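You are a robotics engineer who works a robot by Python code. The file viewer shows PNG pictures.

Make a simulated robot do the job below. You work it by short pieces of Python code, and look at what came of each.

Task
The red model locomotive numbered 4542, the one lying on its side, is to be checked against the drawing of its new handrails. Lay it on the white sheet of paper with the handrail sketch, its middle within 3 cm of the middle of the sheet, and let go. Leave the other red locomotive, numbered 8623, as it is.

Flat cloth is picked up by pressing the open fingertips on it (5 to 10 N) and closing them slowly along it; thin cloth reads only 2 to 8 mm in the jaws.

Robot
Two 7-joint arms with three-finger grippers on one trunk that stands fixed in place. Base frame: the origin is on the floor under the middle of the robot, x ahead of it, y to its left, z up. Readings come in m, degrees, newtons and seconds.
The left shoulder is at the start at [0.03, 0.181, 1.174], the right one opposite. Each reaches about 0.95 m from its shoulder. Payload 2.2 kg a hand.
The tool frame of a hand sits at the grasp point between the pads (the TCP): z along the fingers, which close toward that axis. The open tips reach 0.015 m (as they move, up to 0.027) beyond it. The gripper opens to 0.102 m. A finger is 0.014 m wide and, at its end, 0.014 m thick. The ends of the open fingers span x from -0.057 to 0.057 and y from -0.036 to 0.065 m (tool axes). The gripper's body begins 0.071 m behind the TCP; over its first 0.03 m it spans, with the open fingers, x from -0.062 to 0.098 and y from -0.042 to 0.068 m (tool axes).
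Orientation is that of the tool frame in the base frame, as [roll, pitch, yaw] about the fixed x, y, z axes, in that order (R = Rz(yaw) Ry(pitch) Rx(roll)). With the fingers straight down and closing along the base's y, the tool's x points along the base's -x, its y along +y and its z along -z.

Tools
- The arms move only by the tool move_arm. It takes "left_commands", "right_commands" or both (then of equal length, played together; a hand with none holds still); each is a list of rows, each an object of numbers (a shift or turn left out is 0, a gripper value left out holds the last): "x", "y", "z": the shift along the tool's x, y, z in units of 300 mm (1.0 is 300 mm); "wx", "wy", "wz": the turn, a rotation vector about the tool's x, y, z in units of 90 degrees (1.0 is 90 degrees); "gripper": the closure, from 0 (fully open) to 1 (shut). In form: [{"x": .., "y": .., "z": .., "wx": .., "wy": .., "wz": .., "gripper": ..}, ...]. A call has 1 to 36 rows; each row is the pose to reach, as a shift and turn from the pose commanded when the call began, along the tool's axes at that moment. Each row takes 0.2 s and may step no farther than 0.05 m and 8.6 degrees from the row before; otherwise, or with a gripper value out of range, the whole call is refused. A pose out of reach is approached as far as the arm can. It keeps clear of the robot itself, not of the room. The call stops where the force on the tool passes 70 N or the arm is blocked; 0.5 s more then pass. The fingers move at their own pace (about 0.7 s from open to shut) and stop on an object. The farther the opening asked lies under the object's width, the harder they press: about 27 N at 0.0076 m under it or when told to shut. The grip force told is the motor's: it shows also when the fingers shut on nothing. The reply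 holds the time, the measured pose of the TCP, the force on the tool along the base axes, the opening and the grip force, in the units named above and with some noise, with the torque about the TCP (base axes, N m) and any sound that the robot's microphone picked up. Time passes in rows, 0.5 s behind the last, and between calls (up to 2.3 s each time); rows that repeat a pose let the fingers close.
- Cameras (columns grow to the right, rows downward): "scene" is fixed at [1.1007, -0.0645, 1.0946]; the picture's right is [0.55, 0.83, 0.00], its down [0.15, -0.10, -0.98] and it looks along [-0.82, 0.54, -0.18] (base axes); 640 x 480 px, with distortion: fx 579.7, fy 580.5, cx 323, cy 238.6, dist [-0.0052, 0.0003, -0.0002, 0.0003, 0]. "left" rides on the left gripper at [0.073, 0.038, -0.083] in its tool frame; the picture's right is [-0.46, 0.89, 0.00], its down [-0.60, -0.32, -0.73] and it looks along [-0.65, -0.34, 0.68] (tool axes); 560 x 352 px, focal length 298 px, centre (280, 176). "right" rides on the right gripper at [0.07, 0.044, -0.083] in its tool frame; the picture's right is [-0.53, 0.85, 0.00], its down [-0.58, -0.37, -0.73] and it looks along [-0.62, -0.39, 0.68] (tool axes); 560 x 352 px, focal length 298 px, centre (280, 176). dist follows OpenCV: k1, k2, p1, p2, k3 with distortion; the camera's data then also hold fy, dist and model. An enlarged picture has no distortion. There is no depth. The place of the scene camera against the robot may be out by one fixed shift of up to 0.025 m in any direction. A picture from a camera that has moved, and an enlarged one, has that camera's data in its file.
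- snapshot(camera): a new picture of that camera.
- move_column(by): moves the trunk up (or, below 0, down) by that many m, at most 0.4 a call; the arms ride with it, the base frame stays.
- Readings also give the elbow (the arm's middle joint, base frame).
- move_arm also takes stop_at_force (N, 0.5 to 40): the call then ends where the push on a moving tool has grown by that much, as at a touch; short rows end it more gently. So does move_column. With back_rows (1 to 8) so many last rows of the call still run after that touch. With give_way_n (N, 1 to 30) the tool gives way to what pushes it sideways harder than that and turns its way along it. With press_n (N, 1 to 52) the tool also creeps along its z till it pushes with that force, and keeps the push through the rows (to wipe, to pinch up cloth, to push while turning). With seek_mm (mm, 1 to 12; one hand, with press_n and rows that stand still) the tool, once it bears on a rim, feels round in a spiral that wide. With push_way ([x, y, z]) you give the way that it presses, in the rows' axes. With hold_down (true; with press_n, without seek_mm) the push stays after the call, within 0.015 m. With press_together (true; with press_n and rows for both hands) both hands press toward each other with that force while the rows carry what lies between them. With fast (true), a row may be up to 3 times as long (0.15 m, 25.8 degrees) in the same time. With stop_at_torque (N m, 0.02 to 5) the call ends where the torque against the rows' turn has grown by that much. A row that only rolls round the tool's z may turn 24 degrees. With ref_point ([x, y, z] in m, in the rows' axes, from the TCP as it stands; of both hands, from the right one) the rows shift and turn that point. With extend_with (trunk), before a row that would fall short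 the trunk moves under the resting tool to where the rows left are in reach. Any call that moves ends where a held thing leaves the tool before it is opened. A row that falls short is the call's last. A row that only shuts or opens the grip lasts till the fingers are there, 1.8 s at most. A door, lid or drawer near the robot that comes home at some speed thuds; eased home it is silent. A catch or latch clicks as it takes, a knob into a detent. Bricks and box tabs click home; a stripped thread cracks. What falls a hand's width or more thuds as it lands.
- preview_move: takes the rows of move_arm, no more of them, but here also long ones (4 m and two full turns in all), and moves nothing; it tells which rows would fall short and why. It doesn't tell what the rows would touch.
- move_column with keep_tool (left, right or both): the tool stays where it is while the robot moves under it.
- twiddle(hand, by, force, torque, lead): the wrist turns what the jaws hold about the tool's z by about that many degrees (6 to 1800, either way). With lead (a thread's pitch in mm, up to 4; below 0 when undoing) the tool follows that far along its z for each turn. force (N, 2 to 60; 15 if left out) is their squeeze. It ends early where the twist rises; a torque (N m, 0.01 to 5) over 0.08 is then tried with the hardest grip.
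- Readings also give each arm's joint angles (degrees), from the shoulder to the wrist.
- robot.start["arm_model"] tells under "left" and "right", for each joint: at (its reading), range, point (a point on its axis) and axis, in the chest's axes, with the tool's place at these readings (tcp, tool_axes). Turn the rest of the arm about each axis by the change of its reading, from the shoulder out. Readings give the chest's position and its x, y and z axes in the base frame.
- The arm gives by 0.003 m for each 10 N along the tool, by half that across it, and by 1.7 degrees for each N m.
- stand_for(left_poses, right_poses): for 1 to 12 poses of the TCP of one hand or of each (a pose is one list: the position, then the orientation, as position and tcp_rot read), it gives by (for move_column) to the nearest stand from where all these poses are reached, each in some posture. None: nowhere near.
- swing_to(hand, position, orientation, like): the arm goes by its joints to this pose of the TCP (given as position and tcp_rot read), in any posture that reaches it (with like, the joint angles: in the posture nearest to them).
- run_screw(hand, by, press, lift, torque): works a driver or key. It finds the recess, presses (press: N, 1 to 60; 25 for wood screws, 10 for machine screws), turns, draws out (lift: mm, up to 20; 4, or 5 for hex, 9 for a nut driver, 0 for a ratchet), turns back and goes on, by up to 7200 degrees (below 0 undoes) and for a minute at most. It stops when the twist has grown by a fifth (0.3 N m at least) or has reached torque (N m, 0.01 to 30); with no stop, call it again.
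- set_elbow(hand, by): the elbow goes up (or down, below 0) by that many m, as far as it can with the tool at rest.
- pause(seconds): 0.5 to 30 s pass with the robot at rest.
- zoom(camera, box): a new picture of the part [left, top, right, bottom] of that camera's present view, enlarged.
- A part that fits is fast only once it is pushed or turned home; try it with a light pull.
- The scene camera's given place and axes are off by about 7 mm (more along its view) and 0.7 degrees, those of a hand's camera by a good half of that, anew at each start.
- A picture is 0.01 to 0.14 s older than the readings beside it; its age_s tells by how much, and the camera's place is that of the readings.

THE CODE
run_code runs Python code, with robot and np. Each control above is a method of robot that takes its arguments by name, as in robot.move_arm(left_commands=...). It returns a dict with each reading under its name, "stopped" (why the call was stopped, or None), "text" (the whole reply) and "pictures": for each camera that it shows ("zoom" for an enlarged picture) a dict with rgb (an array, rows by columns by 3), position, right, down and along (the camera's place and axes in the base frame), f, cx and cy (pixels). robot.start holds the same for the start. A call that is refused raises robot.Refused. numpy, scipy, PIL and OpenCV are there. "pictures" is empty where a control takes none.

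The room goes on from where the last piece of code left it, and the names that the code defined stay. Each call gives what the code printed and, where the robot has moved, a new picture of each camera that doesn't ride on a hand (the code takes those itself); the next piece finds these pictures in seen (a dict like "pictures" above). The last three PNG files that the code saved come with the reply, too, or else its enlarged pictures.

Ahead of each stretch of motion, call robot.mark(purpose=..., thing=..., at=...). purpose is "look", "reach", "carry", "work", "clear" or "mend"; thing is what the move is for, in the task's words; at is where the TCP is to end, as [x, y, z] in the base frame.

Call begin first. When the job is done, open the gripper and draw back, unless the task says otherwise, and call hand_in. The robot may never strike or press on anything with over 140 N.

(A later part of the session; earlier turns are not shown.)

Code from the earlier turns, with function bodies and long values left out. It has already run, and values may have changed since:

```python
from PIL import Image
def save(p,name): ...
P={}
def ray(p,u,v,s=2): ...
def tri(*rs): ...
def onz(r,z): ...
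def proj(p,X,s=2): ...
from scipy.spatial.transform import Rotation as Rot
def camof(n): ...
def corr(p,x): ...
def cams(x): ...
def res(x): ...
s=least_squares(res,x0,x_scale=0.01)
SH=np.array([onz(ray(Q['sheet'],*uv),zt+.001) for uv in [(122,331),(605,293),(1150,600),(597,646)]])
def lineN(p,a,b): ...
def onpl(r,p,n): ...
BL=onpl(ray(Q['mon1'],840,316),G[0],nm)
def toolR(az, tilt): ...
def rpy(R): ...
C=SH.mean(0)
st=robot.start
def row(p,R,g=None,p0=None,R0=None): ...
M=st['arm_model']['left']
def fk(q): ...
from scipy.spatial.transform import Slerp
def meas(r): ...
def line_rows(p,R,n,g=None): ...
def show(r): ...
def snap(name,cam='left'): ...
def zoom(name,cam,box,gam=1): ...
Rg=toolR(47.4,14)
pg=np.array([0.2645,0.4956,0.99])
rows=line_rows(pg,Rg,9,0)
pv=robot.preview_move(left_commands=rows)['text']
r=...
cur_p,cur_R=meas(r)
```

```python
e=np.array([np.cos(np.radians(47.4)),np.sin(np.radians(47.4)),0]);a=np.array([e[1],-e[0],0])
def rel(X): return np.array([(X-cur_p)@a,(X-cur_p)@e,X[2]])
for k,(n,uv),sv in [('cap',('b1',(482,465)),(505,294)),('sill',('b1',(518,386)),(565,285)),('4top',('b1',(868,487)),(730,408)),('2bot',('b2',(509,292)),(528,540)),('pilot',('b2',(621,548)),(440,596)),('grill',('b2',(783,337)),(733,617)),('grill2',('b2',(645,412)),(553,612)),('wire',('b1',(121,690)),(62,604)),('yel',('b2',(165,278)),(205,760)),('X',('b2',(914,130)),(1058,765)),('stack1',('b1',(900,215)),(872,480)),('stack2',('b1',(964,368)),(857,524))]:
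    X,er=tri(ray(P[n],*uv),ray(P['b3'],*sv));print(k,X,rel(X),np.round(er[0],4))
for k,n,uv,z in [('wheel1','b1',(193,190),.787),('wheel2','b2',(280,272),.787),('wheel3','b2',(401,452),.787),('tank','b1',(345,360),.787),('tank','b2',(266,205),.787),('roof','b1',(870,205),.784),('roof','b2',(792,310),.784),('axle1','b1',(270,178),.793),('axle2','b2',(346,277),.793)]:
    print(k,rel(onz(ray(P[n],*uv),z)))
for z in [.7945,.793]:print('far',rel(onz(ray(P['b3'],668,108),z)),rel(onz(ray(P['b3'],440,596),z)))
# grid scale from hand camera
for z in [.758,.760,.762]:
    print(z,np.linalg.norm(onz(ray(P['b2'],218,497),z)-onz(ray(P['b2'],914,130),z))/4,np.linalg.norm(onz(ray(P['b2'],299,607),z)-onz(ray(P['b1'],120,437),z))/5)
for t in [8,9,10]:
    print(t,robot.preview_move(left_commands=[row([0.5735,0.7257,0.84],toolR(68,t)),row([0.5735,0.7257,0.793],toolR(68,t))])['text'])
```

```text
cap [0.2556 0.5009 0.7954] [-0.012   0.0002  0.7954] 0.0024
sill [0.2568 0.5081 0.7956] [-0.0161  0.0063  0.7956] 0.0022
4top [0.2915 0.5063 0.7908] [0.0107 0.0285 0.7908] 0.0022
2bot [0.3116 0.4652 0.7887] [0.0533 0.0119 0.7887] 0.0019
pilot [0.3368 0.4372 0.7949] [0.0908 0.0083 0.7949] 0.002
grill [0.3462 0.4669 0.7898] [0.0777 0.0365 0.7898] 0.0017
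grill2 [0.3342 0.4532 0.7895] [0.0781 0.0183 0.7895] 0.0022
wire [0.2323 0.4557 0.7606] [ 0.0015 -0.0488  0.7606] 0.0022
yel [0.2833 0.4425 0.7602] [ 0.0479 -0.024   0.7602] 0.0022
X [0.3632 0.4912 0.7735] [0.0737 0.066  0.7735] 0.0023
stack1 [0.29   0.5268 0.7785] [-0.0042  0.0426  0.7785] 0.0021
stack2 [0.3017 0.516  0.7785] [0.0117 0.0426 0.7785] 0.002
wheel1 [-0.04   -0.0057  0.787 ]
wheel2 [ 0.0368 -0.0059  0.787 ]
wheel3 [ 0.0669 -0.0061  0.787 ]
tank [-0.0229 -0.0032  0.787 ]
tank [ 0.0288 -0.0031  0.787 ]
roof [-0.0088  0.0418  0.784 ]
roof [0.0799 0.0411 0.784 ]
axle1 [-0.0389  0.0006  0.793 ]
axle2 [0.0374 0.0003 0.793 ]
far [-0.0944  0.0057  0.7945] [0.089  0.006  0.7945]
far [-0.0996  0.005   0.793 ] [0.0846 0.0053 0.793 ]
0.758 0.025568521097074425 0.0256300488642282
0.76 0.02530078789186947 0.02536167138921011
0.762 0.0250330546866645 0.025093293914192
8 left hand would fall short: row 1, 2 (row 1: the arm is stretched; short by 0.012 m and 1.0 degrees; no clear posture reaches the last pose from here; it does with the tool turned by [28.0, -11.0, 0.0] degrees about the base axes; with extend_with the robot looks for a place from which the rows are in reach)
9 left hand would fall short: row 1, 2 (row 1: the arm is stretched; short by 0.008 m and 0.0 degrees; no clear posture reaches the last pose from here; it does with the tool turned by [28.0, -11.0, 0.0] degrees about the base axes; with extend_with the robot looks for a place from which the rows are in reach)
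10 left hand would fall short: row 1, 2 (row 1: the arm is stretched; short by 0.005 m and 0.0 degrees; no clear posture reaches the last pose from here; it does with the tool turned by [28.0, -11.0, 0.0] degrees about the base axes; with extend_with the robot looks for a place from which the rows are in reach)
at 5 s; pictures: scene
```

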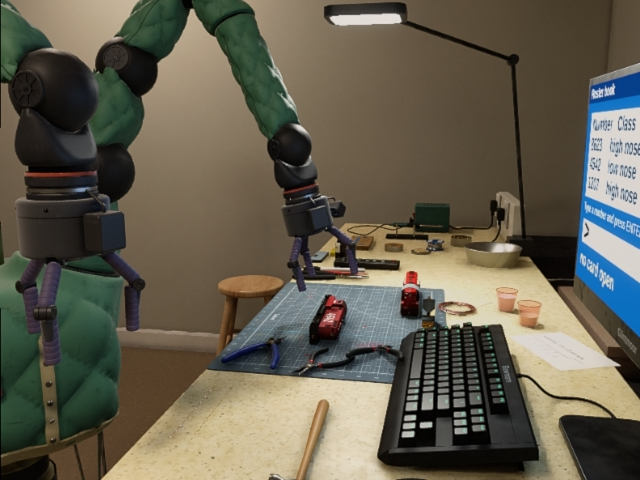

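```python
LC=cur_p+a*(-0.001)+e*0.0165;LC[2]=0.777
pg=cur_p+a*(-0.001)+e*0.002;pg[2]=0.793;Rg=toolR(47.4,12)
print(LC,pg)
robot.mark(purpose='reach',thing='red model locomotive 4542',at=[float(v) for v in pg])
r=robot.move_arm(left_commands=line_rows(pg,Rg,5,0));show(r)
cur_p,cur_R=meas(r)
snap('c0')
if not r['stopped'] and np.linalg.norm(r['left_wrist_force'])<3 and np.linalg.norm(cur_p-pg)<0.004:
    r=robot.move_arm(left_commands=[{'gripper':g} for g in (0.27,0.36,0.48)]);show(r);print(r['text'])
    snap('c1')
zoom('c1s','scene',[275,250,395,355],0.7);
```

```text
[0.2747 0.5054 0.777 ] [0.2649 0.4947 0.793 ]
{'stopped': None, 'time': 6.9, 'left_position': [0.2636, 0.4955, 0.7929], 'left_tcp_rot': [167.6, 0.1, 137.1], 'left_wrist_force': [0.2, 0.6, 0.1], 'left_ft_torque': [0.0, 0.01, -0.01], 'left_finger_gap': 0.1002, 'left_grip_force': 0.1, 'left_joint angles': [53.7, -0.8, 25.9, 121.4, -65.1, 10.5, -35.9], 'left_elbow': [0.0975, 0.3826, 1.329], 'right_position': [0.4937, 0.0366, 0.9126], "left joints allow a turn about the tool's z of": [150.0, -250.0], 'chest position': [0.0025, 0.0014, 1.0402]}
{'stopped': None, 'time': 9.4, 'left_position': [0.2639, 0.4956, 0.7932], 'left_tcp_rot': [167.9, 0.1, 137.1], 'left_wrist_force': [0.3, 0.8, 1.0], 'left_mean force': [0.35, -0.1, 0.65], 'left_ft_torque': [0.0, 0.02, 0.03], 'left_finger_gap': 0.0657, 'left_grip_force': 25.3, 'left_joint angles': [53.7, 0.1, 24.5, 122.0, -64.1, 10.6, -36.8], 'left_elbow': [0.0975, 0.3848, 1.3343], 'right_position': [0.494, 0.035, 0.9136], "left joints allow a turn about the tool's z of": [150.0, -250.0], 'chest position': [0.0025, 0.0012, 1.0402]}
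time: 9.4
left_position: [0.2639, 0.4956, 0.7932]
left_tcp_rot: [167.9, 0.1, 137.1]
left_wrist_force: [0.3, 0.8, 1.0]
left_mean force: [0.35, -0.1, 0.65]
left_ft_torque: [0.0, 0.02, 0.03]
left_finger_gap: 0.0657
left_grip_force: 25.3
left_joint angles: [53.7, 0.1, 24.5, 122.0, -64.1, 10.6, -36.8]
left_elbow: [0.0975, 0.3848, 1.3343]
right_position: [0.494, 0.035, 0.9136]
right_tcp_rot: [-179.9, -0.1, 179.9]
right_wrist_force: [-0.3, 0.0, -0.1]
right_mean force: [-0.16, 0.1, 0.04]
right_ft_torque: [0.02, 0.01, -0.03]
right_finger_gap: 0.0998
right_grip_force: 0.1
right_joint angles: [-27.3, 36.6, 6.3, 96.9, -22.8, 52.0, 43.3]
right_elbow: [0.2648, -0.1575, 1.3304]
left joints allow a turn about the tool's z of: [150.0, -250.0]
trunk travel left (down, up): [-0.129, 0.411]
chest position: [0.0025, 0.0012, 1.0402]
chest axes: [[1.0, 0.0, -0.0023], [0.0, 1.0, -0.0015], [0.0023, 0.0015, 1.0]]
at 9 s; pictures: scene, c0.png, c1.png, c1s.png
```

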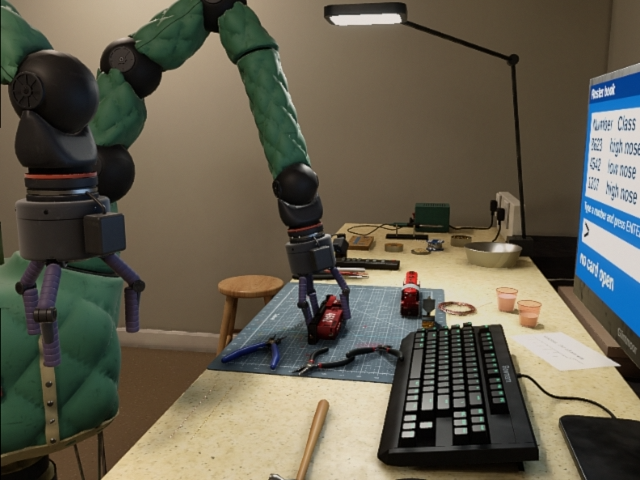

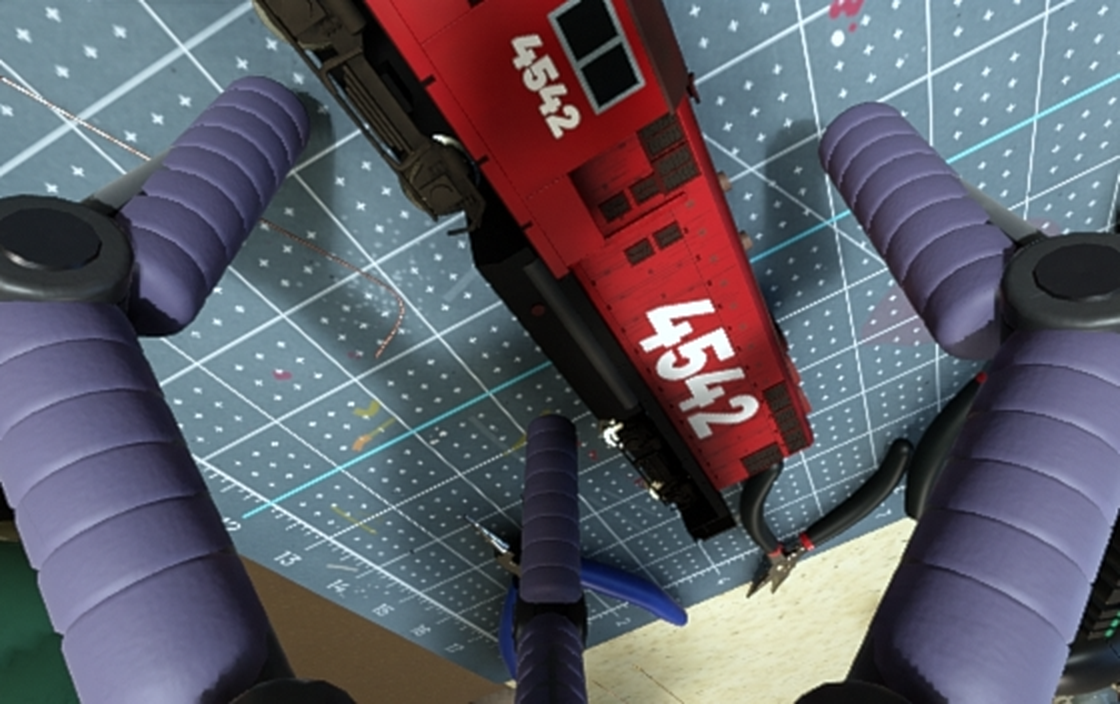

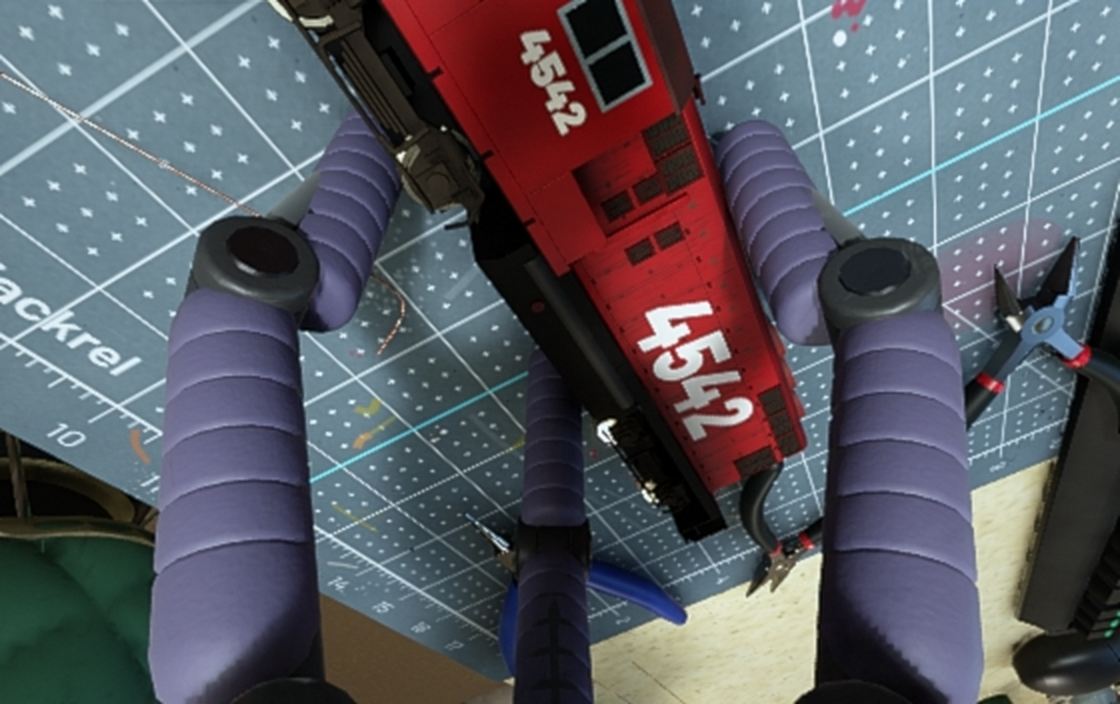

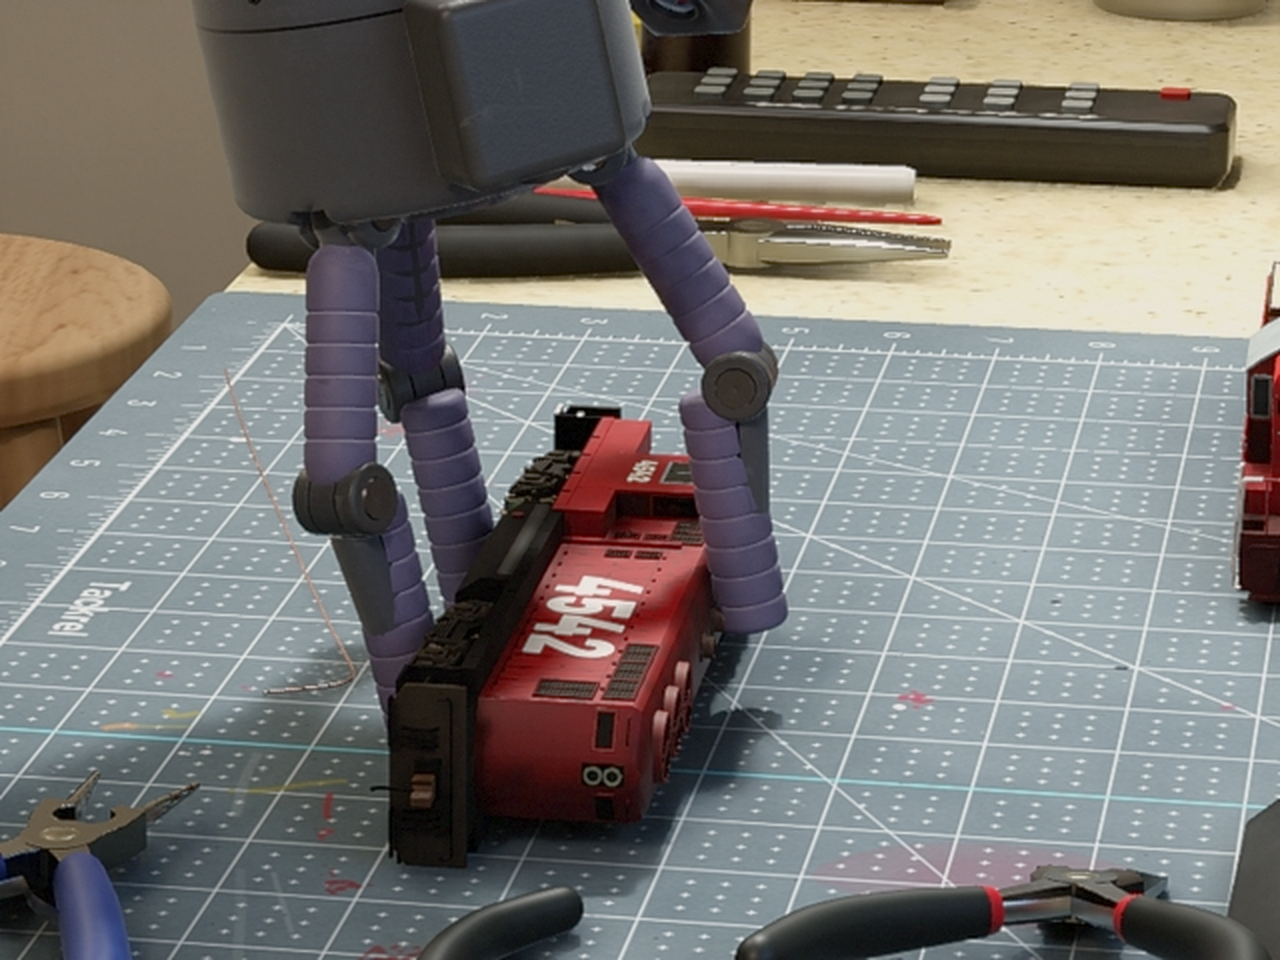

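```python
cur_p,cur_R=meas(r);grasp_p,grasp_R=cur_p.copy(),cur_R.copy()
p1=cur_p+np.array([0.008,0.008,0.085])
robot.mark(purpose='carry',thing='red model locomotive 4542',at=[0.572,0.727,0.792])
r=robot.move_arm(left_commands=line_rows(p1,cur_R,6));show(r)
cur_p,cur_R=meas(r)
snap('d1');zoom('d1s','scene',[275,205,395,310],0.7);zoom('d2s','scene',[395,280,465,340],0.6);
```

```text
{'stopped': None, 'time': 11.0, 'left_position': [0.2702, 0.5046, 0.878], 'left_tcp_rot': [168.0, 0.1, 137.1], 'left_wrist_force': [0.2, 0.2, -3.5], 'left_ft_torque': [0.02, 0.07, -0.03], 'left_finger_gap': 0.0657, 'left_grip_force': 24.7, 'left_joint angles': [50.3, 0.5, 2.4, 131.6, -33.4, 20.6, -65.9], 'left_elbow': [0.0634, 0.3459, 1.3797], 'right_position': [0.4942, 0.0349, 0.9137], "left joints allow a turn about the tool's z of": [100.0, -250.0], 'chest position': [0.0027, 0.0016, 1.0401]}
at 11 s; pictures: scene, d1.png, d1s.png, d2s.png
```

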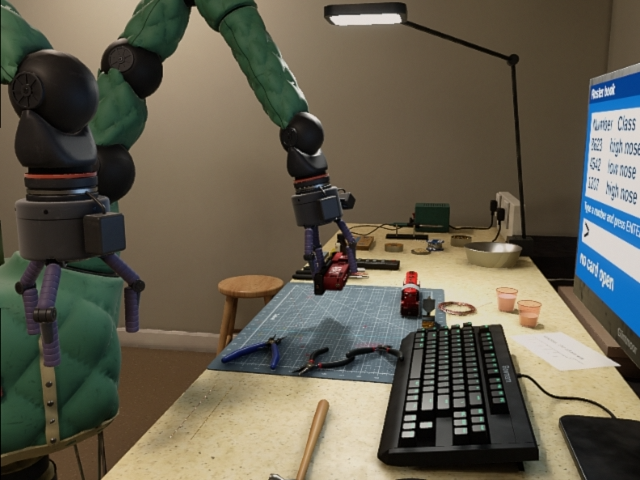

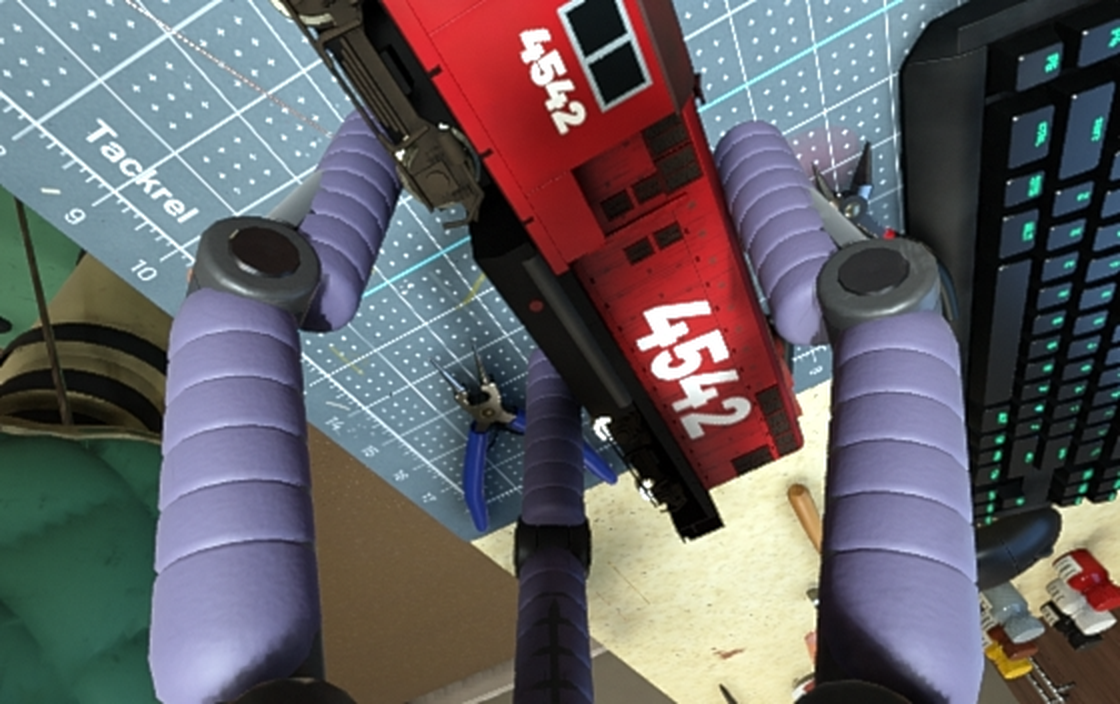

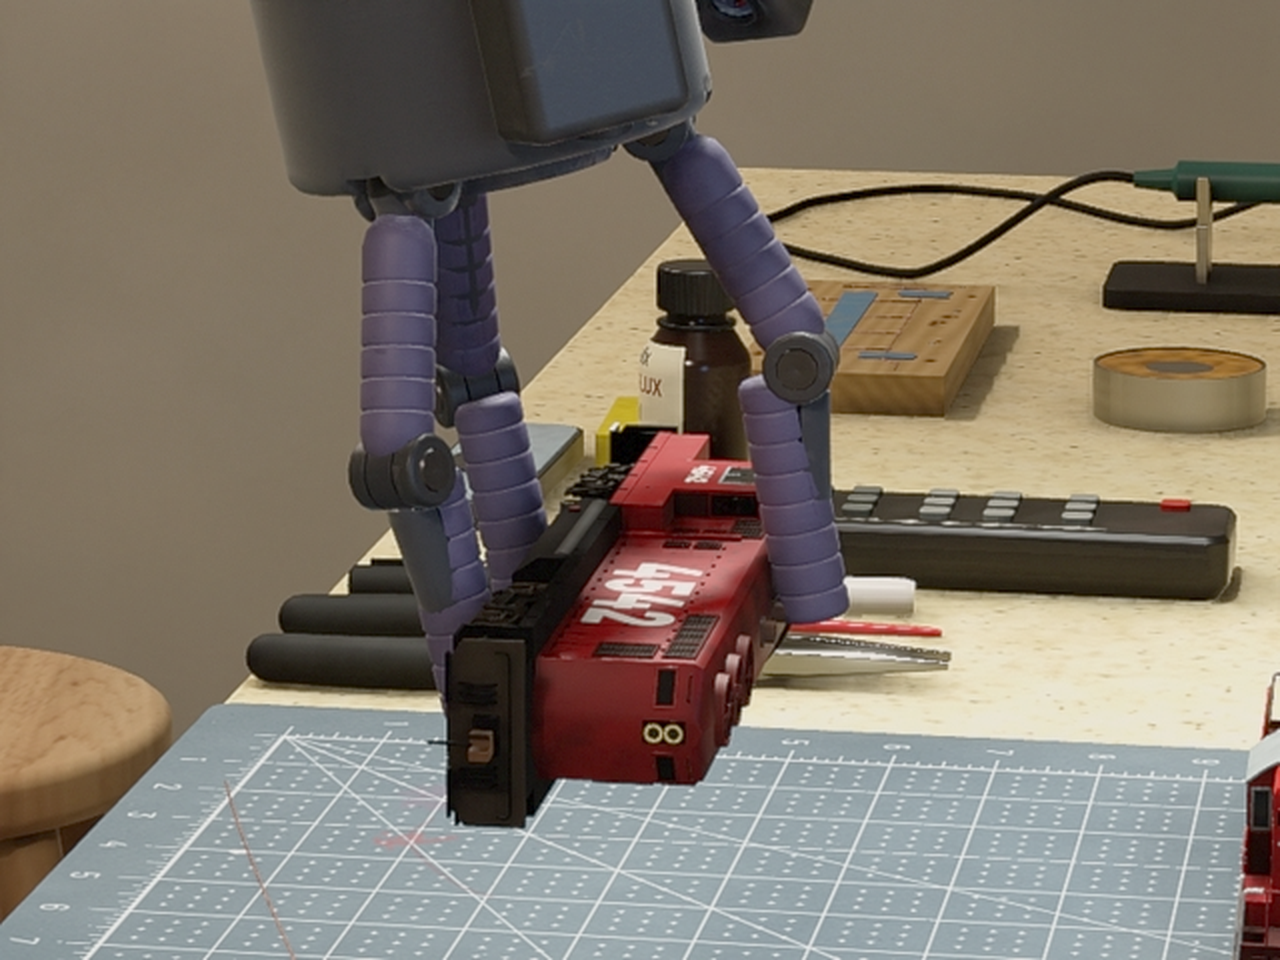

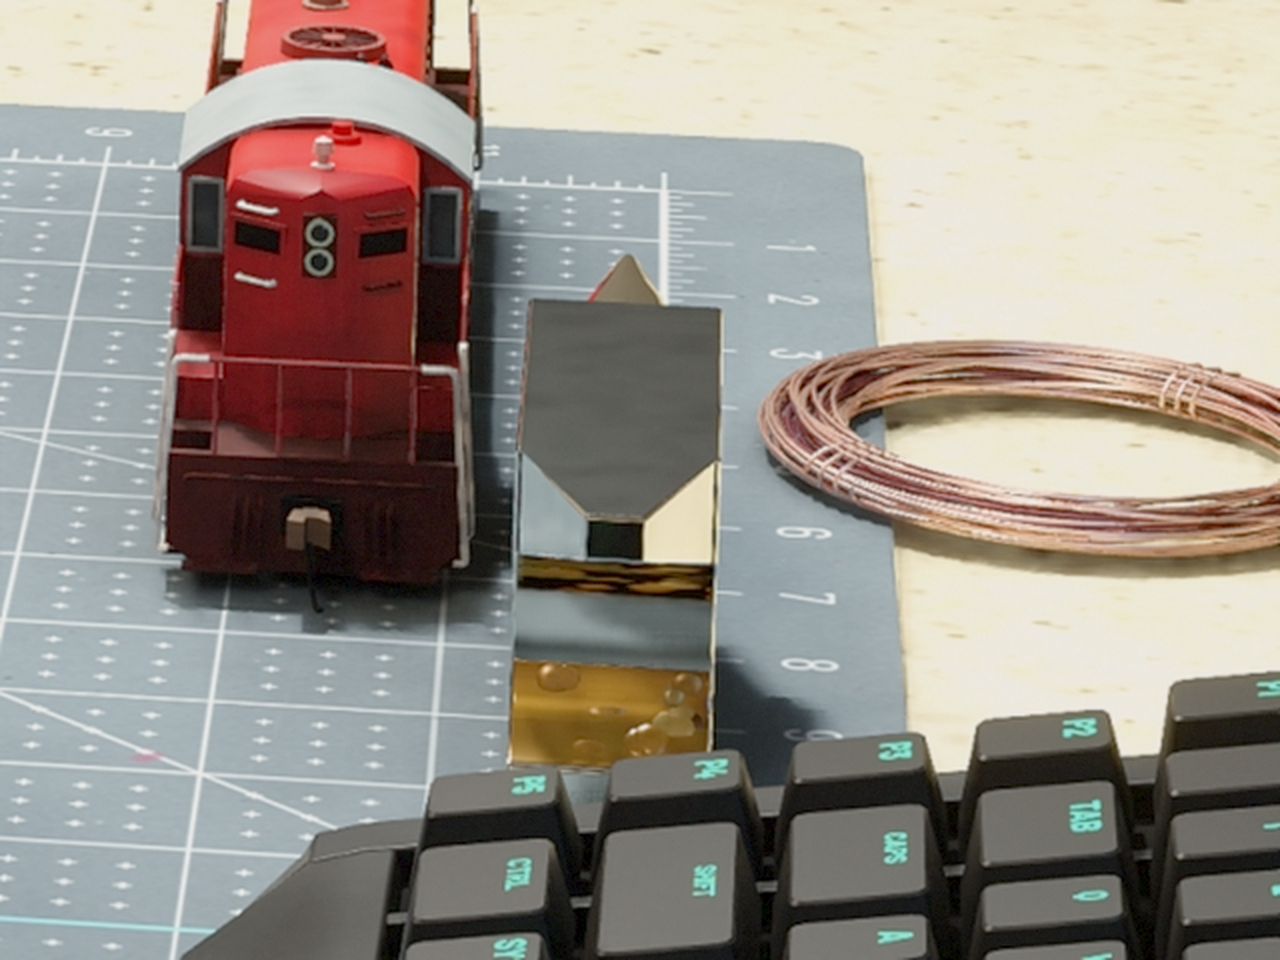

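```python
from scipy.interpolate import CubicSpline
def spline_rows(pts,R,n,g=None,rot=(0,1)):
    pts=np.vstack([cur_p,pts]);L=np.r_[0,np.cumsum(np.linalg.norm(np.diff(pts,axis=0),axis=1))]
    cs=CubicSpline(L/L[-1],pts,bc_type='natural');sl=Slerp([0,1],Rot.from_matrix([cur_R,R]));rows=[];poses=[]
    for i in range(1,n+1):
        t=i/n;u=t*t*(3-2*t);w=np.clip((u-rot[0])/(rot[1]-rot[0]),0,1)
        poses.append((cs(u),sl(w).as_matrix()));rows.append(row(*poses[-1],g))
    return rows,poses
Rp=toolR(69,12)
rows,poses=spline_rows([[0.36,0.58,0.893],[0.46,0.662,0.885],[0.525,0.707,0.865],[0.560,0.724,0.84]],Rp,18)
lat=np.array([0.7096,-0.7046,0]);nor=np.array([0.7046,0.7096,0])
box=[grasp_R.T@(LC+a*i*0.098+e*j*0.025+np.array([0,0,k*0.0175])-grasp_p) for i in(-1,1) for j in(-1,1) for k in(-1,1)]
print('monitor edge',BL@lat,BL@nor)
for p,R in poses[8:]:
    B=np.array([p+R@b for b in box]);print(p,'lat',(B@lat).max().round(3),'nor',(B@nor).min().round(3),(B@nor).max().round(3),'z',B[:,2].min().round(3),B[:,2].max().round(3))
pv=robot.preview_move(left_commands=rows+[row([0.5723,0.7277,0.81],Rp),row([0.5723,0.7277,0.788],Rp)])['text'];print(pv)
if 'every row' in pv:
    r=robot.move_arm(left_commands=rows);show(r)
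    cur_p,cur_R=meas(r)
    snap('e1');zoom('e1s','scene',[470,250,640,385],0.7)
```

```text
monitor edge -0.003749918053798469 0.9195795204526349
[0.4131 0.6244 0.8916] lat -0.048 nor 0.702 0.795 z 0.858 0.893
[0.4373 0.644  0.8886] lat -0.045 nor 0.73 0.829 z 0.855 0.89
[0.4613 0.663  0.8848] lat -0.042 nor 0.758 0.862 z 0.851 0.886
[0.4844 0.6804 0.8802] lat -0.038 nor 0.784 0.893 z 0.846 0.882
[0.5057 0.6952 0.8739] lat -0.034 nor 0.807 0.921 z 0.84 0.875
[0.5241 0.7065 0.8655] lat -0.03 nor 0.826 0.944 z 0.832 0.867
[0.5391 0.7144 0.856 ] lat -0.025 nor 0.84 0.961 z 0.822 0.857
[0.5504 0.7197 0.8476] lat -0.021 nor 0.85 0.974 z 0.814 0.849
[0.5575 0.7229 0.842 ] lat -0.019 nor 0.857 0.982 z 0.808 0.843
[0.56  0.724 0.84 ] lat -0.018 nor 0.859 0.985 z 0.806 0.841
every row is in reach
{'stopped': None, 'time': 15.6, 'left_position': [0.562, 0.7235, 0.8398], 'left_tcp_rot': [168.0, 0.0, 159.0], 'left_wrist_force': [-1.1, 0.0, -2.3], 'left_ft_torque': [-0.06, 0.02, 0.0], 'left_finger_gap': 0.0657, 'left_grip_force': 25.3, 'left_joint angles': [41.8, 63.8, -11.9, 40.0, -21.8, 64.4, -58.3], 'left_elbow': [0.2792, 0.4499, 1.1234], 'right_position': [0.4942, 0.0349, 0.9137], "left joints allow a turn about the tool's z of": [110.0, -230.0], 'chest position': [0.0045, 0.0025, 1.0398]}
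at 16 s; pictures: scene, e1.png, e1s.png
```

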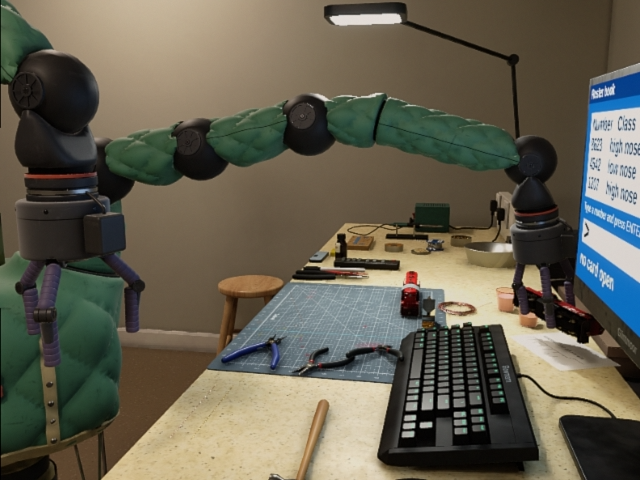

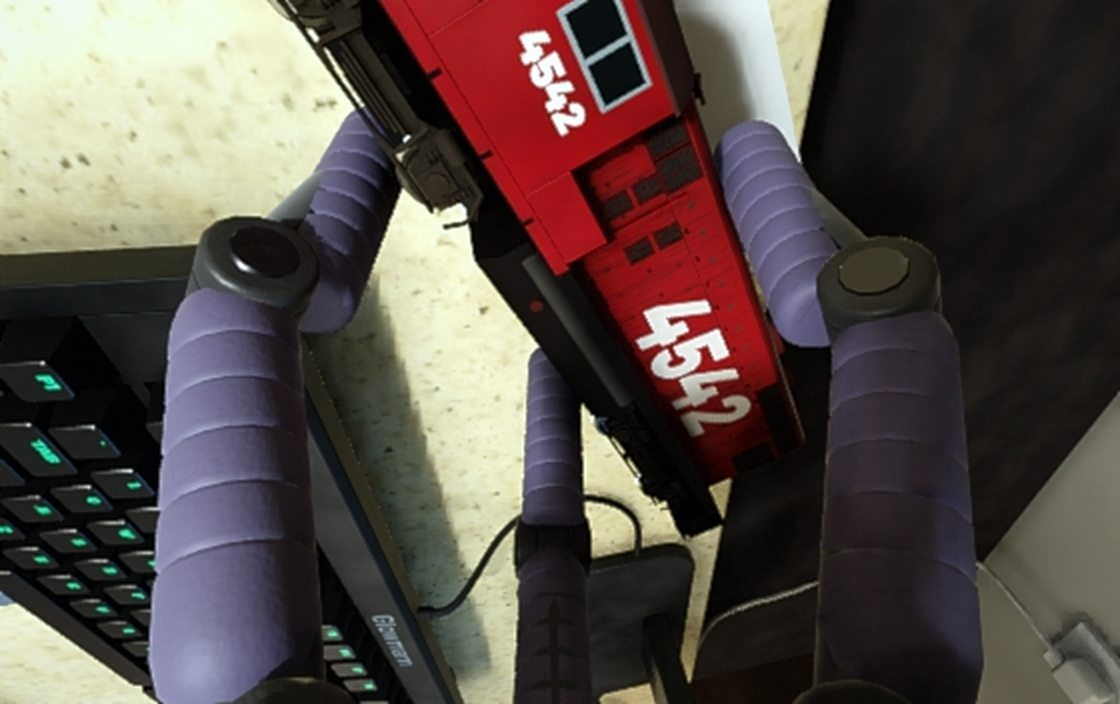

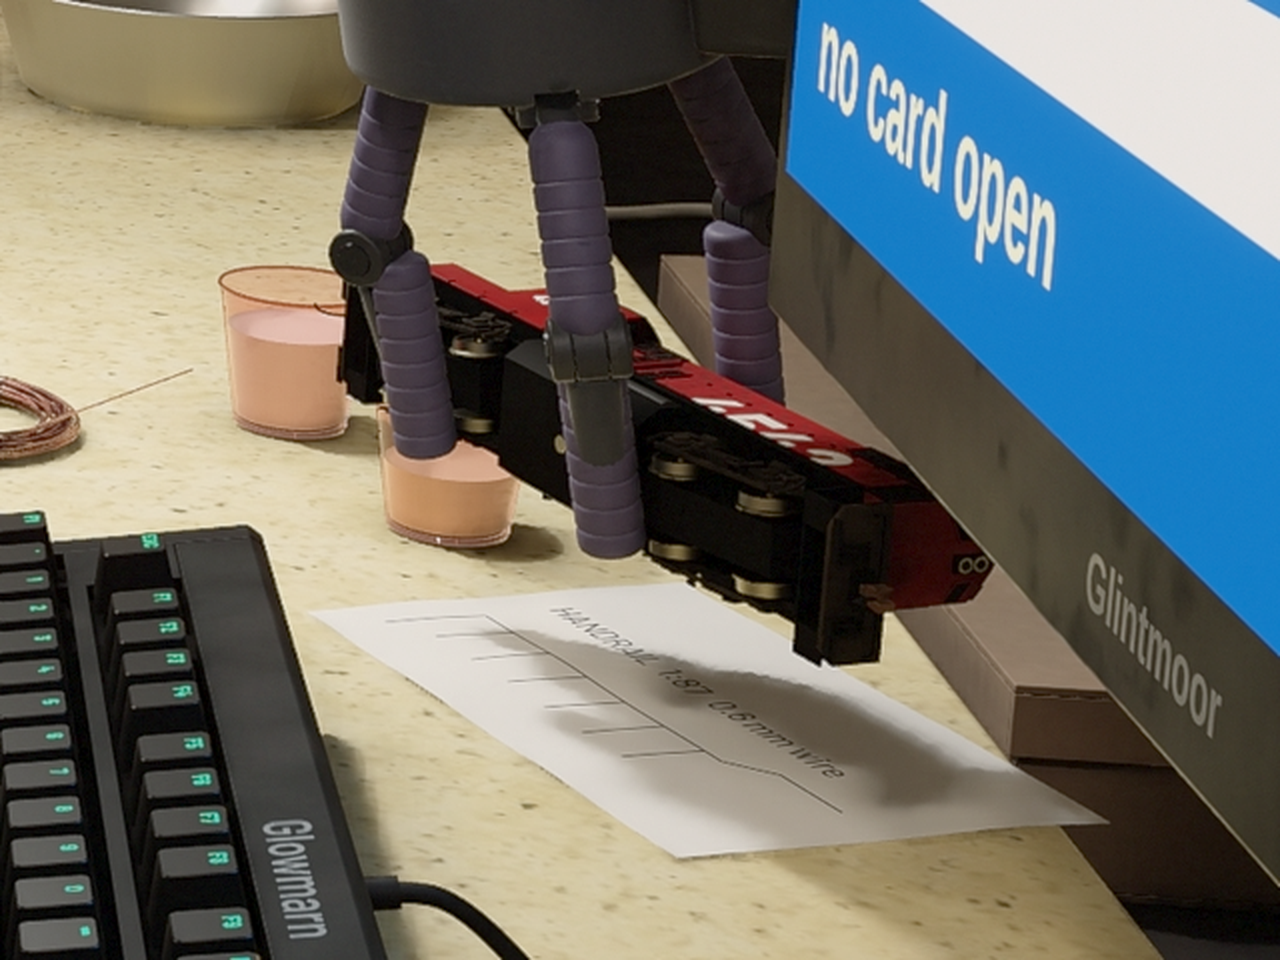

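```python
rr=robot.snapshot(camera='left');print(rr['text'])
A_,B_,C_,D_=SH;sa=(D_-A_+C_-B_);sa/=np.linalg.norm(sa);sb=np.array([-sa[1],sa[0],0])
def srel(X):return np.array([(X-C)@sa,(X-C)@sb,X[2]])
print([srel(x) for x in SH])
for uv in [(769,2),(795,145)]:print('sheet edge',srel(onz(ray(P['e1'],*uv),.7585)))
for uv in [(829,2),(803,160),(722,520)]:print('table edge',onz(ray(P['e1'],*uv),.758)@nor)
print(np.array([0.4081,1.0049,0])@nor,np.array([0.7243,0.6907,0])@nor)
X,er=tri(ray(P['e1'],424,609),ray(P['e1s'],385,890));print('plug',X,er)
for f,uv in [((-.0346,-.02,.024),(611,548)),((.0346,-.02,.024),(426,450))]:
    print(np.array(proj(P['e1s'],cur_p+cur_R@np.array(f))),uv)
lc_t=grasp_R.T@(LC-grasp_p)
print('loco now',srel(cur_p+cur_R@lc_t),'target',srel(np.array([0.5723,0.7277,0.792])+Rp@lc_t),'cup',srel(np.array([0.4652,0.8121,0.7587])))
```

```text
taken
[array([-0.0756, -0.0508,  0.7597]), array([-0.0761,  0.0508,  0.7597]), array([0.0766, 0.05  , 0.7597]), array([ 0.075 , -0.05  ,  0.7597])]
sheet edge [-0.0055  0.0553  0.7585]
sheet edge [0.0394 0.0543 0.7585]
table edge 1.002787280020893
table edge 1.0047449124028844
table edge 1.0004716947955006
1.0006243 1.0004625
plug [0.6461 0.5445 0.7927] [np.float64(0.000578658312680559), np.float64(0.0005786583126803929)]
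[618.8519 547.5394] (611, 548)
[436.3456 451.6029] (426, 450)
loco now [-0.001  -0.0129  0.8236] target [ 0.0068 -0.005   0.7758] cup [-0.1255  0.0162  0.7587]
at 16 s; pictures: none, as the robot has not moved
```

```python
tx=np.array([0.5724,0.7290])
rows=[]
for u,z in [(0.3,0.836),(0.7,0.827),(0.95,0.816),(1,0.806),(1,0.799),(1,0.7955),(1,0.7935),(1,0.792),(1,0.7905),(1,0.789),(1,0.7875)]:
    xy=cur_p[:2]+(tx-cur_p[:2])*u;rows.append(row([xy[0],xy[1],z],cur_R))
pv=robot.preview_move(left_commands=rows)['text'];print(pv)
if 'every row' in pv:
    robot.mark(purpose='carry',thing='red model locomotive 4542',at=[0.5724,0.729,0.792])
    r=robot.move_arm(left_commands=rows,stop_at_force=3.0);show(r)
    cur_p,cur_R=meas(r)
    print(srel(cur_p+cur_R@lc_t))
    snap('f1');zoom('f1s','scene',[495,285,635,390],0.7)
```

```text
every row is in reach
{'stopped': "stopped in row 11 (left hand): the force on the tool changed by as much as was asked; the commanded pose now lies on the row's line, as far along as the tool got", 'time': 19.0, 'left_position': [0.5722, 0.7297, 0.7925], 'left_tcp_rot': [168.1, 0.1, 159.1], 'left_wrist_force': [-0.2, 0.2, -2.0], 'left_ft_torque': [-0.06, -0.02, 0.0], 'left_finger_gap': 0.0657, 'left_grip_force': 25.0, 'left_joint angles': [42.5, 75.5, -12.2, 23.7, -20.6, 68.7, -60.8], 'left_elbow': [0.2996, 0.4453, 1.0473], 'right_position': [0.4943, 0.0349, 0.9136], "left joints allow a turn about the tool's z of": [110.0, -230.0], 'chest position': [0.0045, 0.0025, 1.0398]}
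[ 0.0059 -0.0032  0.7762]
at 19 s; pictures: scene, f1.png, f1s.png
```

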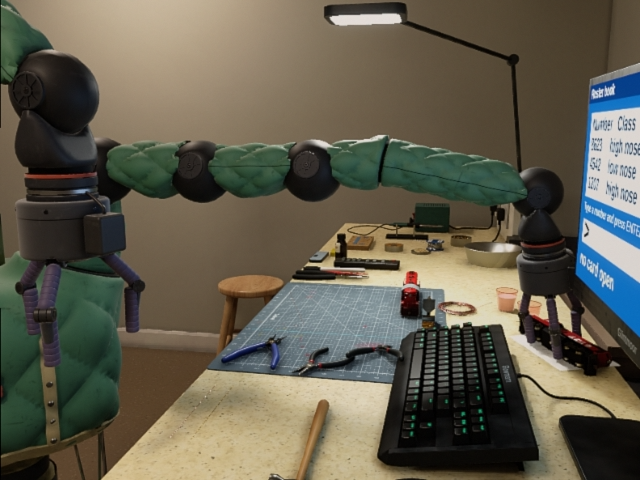

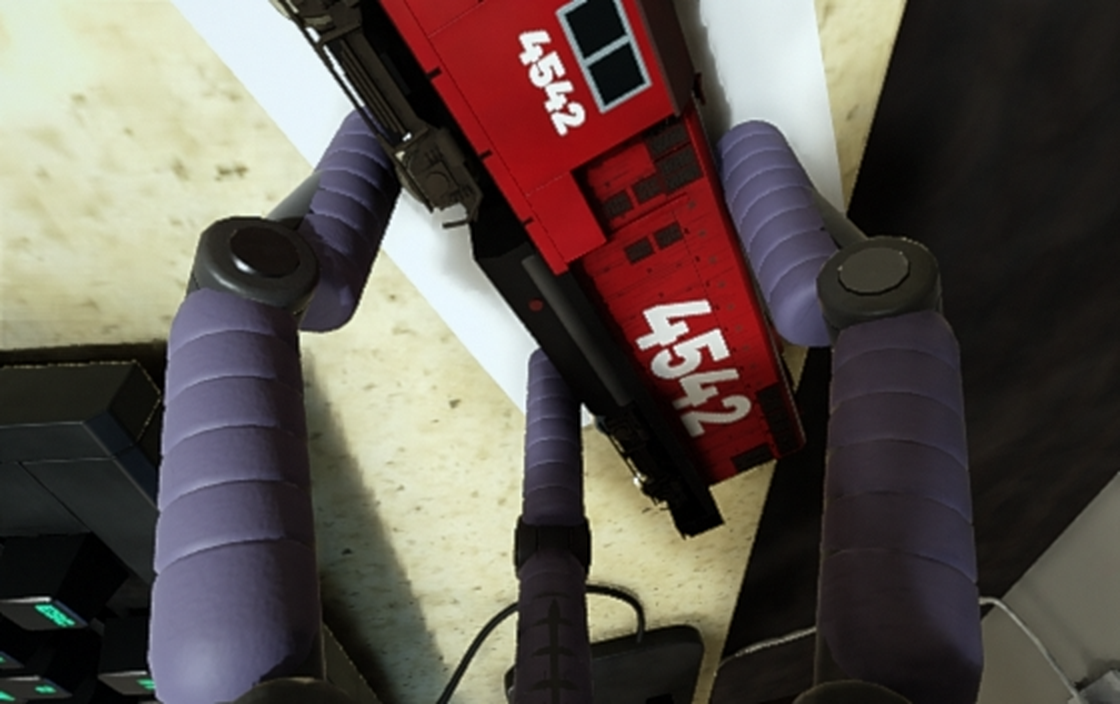

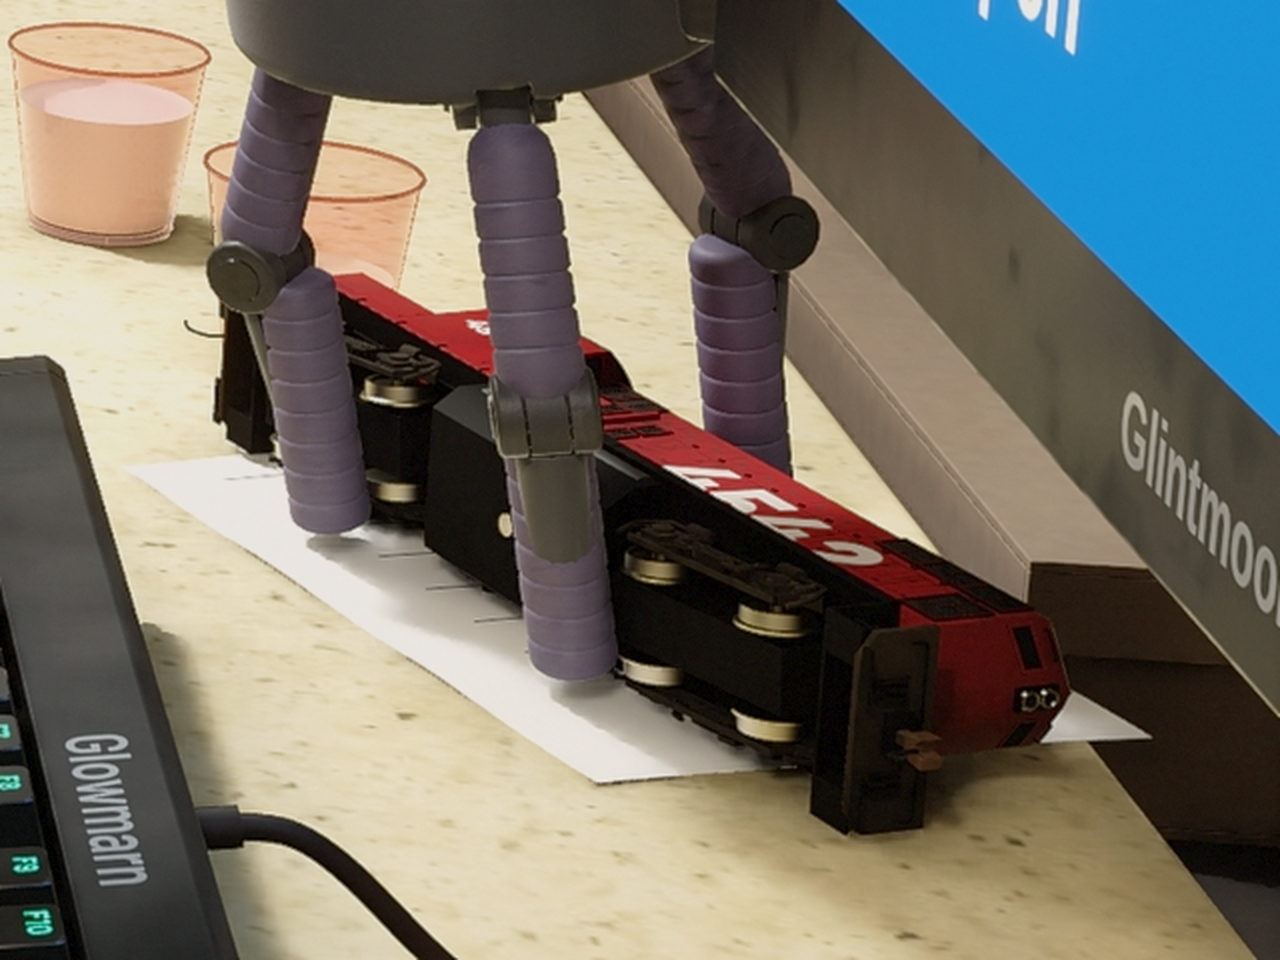

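```python
end=[0.455,0.645,0.92]
robot.mark(purpose='clear',thing='red model locomotive 4542',at=end)
dn=cur_p+np.array([0,0,-0.0005])
r=robot.move_arm(left_commands=[row(dn,cur_R,g) for g in (0.32,0.05)]);show(r)
cur_p,cur_R=meas(r)
snap('g0')
if r['left_finger_gap']>0.09:
    rows,poses=spline_rows([cur_p+[-0.0015,-0.002,0.025],cur_p+[-0.008,-0.005,0.05],[0.525,0.70,0.885],end],cur_R,11)
    for p,R in poses:print(p)
    pv=robot.preview_move(left_commands=rows)['text'];print(pv)
    if 'every row' in pv:
        r=robot.move_arm(left_commands=rows);show(r);print(r['text'])
        cur_p,cur_R=meas(r)
snap('g1');zoom('g1s','scene',[495,285,635,390],0.7);
```

```text
{'stopped': None, 'time': 20.6, 'left_position': [0.5737, 0.7308, 0.7926], 'left_tcp_rot': [168.0, 0.1, 159.0], 'left_wrist_force': [0.6, -0.1, 0.7], 'left_ft_torque': [0.02, 0.02, -0.03], 'left_finger_gap': 0.0947, 'left_grip_force': 0.1, 'left_joint angles': [42.5, 77.1, -12.5, 21.0, -20.5, 70.0, -61.4], 'left_elbow': [0.2989, 0.448, 1.0389], 'right_position': [0.4942, 0.0348, 0.9137], "left joints allow a turn about the tool's z of": [110.0, -230.0], 'chest position': [0.0043, 0.0022, 1.0399]}
[0.5736 0.7304 0.7975]
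[0.5729 0.7293 0.8109]
[0.5697 0.7276 0.8308]
[0.5601 0.7228 0.8529]
[0.5428 0.7121 0.872 ]
[0.5216 0.6976 0.8872]
[0.5011 0.6823 0.8989]
[0.4829 0.6679 0.9079]
[0.4683 0.656  0.9143]
[0.4586 0.6479 0.9185]
[0.455 0.645 0.92 ]
every row is in reach
{'stopped': None, 'time': 23.9, 'left_position': [0.4533, 0.6426, 0.9209], 'left_tcp_rot': [168.1, 0.1, 159.0], 'left_wrist_force': [-0.5, -0.1, -0.3], 'left_ft_torque': [0.0, 0.02, 0.01], 'left_finger_gap': 0.0947, 'left_grip_force': 0.1, 'left_joint angles': [41.3, 26.1, -0.3, 83.6, -26.7, 48.7, -49.1], 'left_elbow': [0.1792, 0.4155, 1.2968], 'right_position': [0.4941, 0.0347, 0.9138], "left joints allow a turn about the tool's z of": [120.0, -220.0], 'chest position': [0.003, 0.0026, 1.0398]}
time: 23.9
left_position: [0.4533, 0.6426, 0.9209]
left_tcp_rot: [168.1, 0.1, 159.0]
left_wrist_force: [-0.5, -0.1, -0.3]
left_ft_torque: [0.0, 0.02, 0.01]
left_finger_gap: 0.0947
left_grip_force: 0.1
left_joint angles: [41.3, 26.1, -0.3, 83.6, -26.7, 48.7, -49.1]
left_elbow: [0.1792, 0.4155, 1.2968]
right_position: [0.4941, 0.0347, 0.9138]
right_tcp_rot: [-179.9, -0.1, 179.9]
right_wrist_force: [-0.2, 1.1, 0.0]
right_ft_torque: [-0.01, -0.02, 0.01]
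right_finger_gap: 0.0998
right_grip_force: 0.0
right_joint angles: [-27.2, 36.4, 6.3, 97.1, -22.8, 51.9, 43.2]
right_elbow: [0.2657, -0.1552, 1.333]
left joints allow a turn about the tool's z of: [120.0, -220.0]
trunk travel left (down, up): [-0.126, 0.414]
chest position: [0.003, 0.0026, 1.0398]
chest axes: [[1.0, 0.0, -0.0029], [0.0, 1.0, -0.002], [0.0029, 0.002, 1.0]]
at 24 s; pictures: scene, g0.png, g1.png, g1s.png
```

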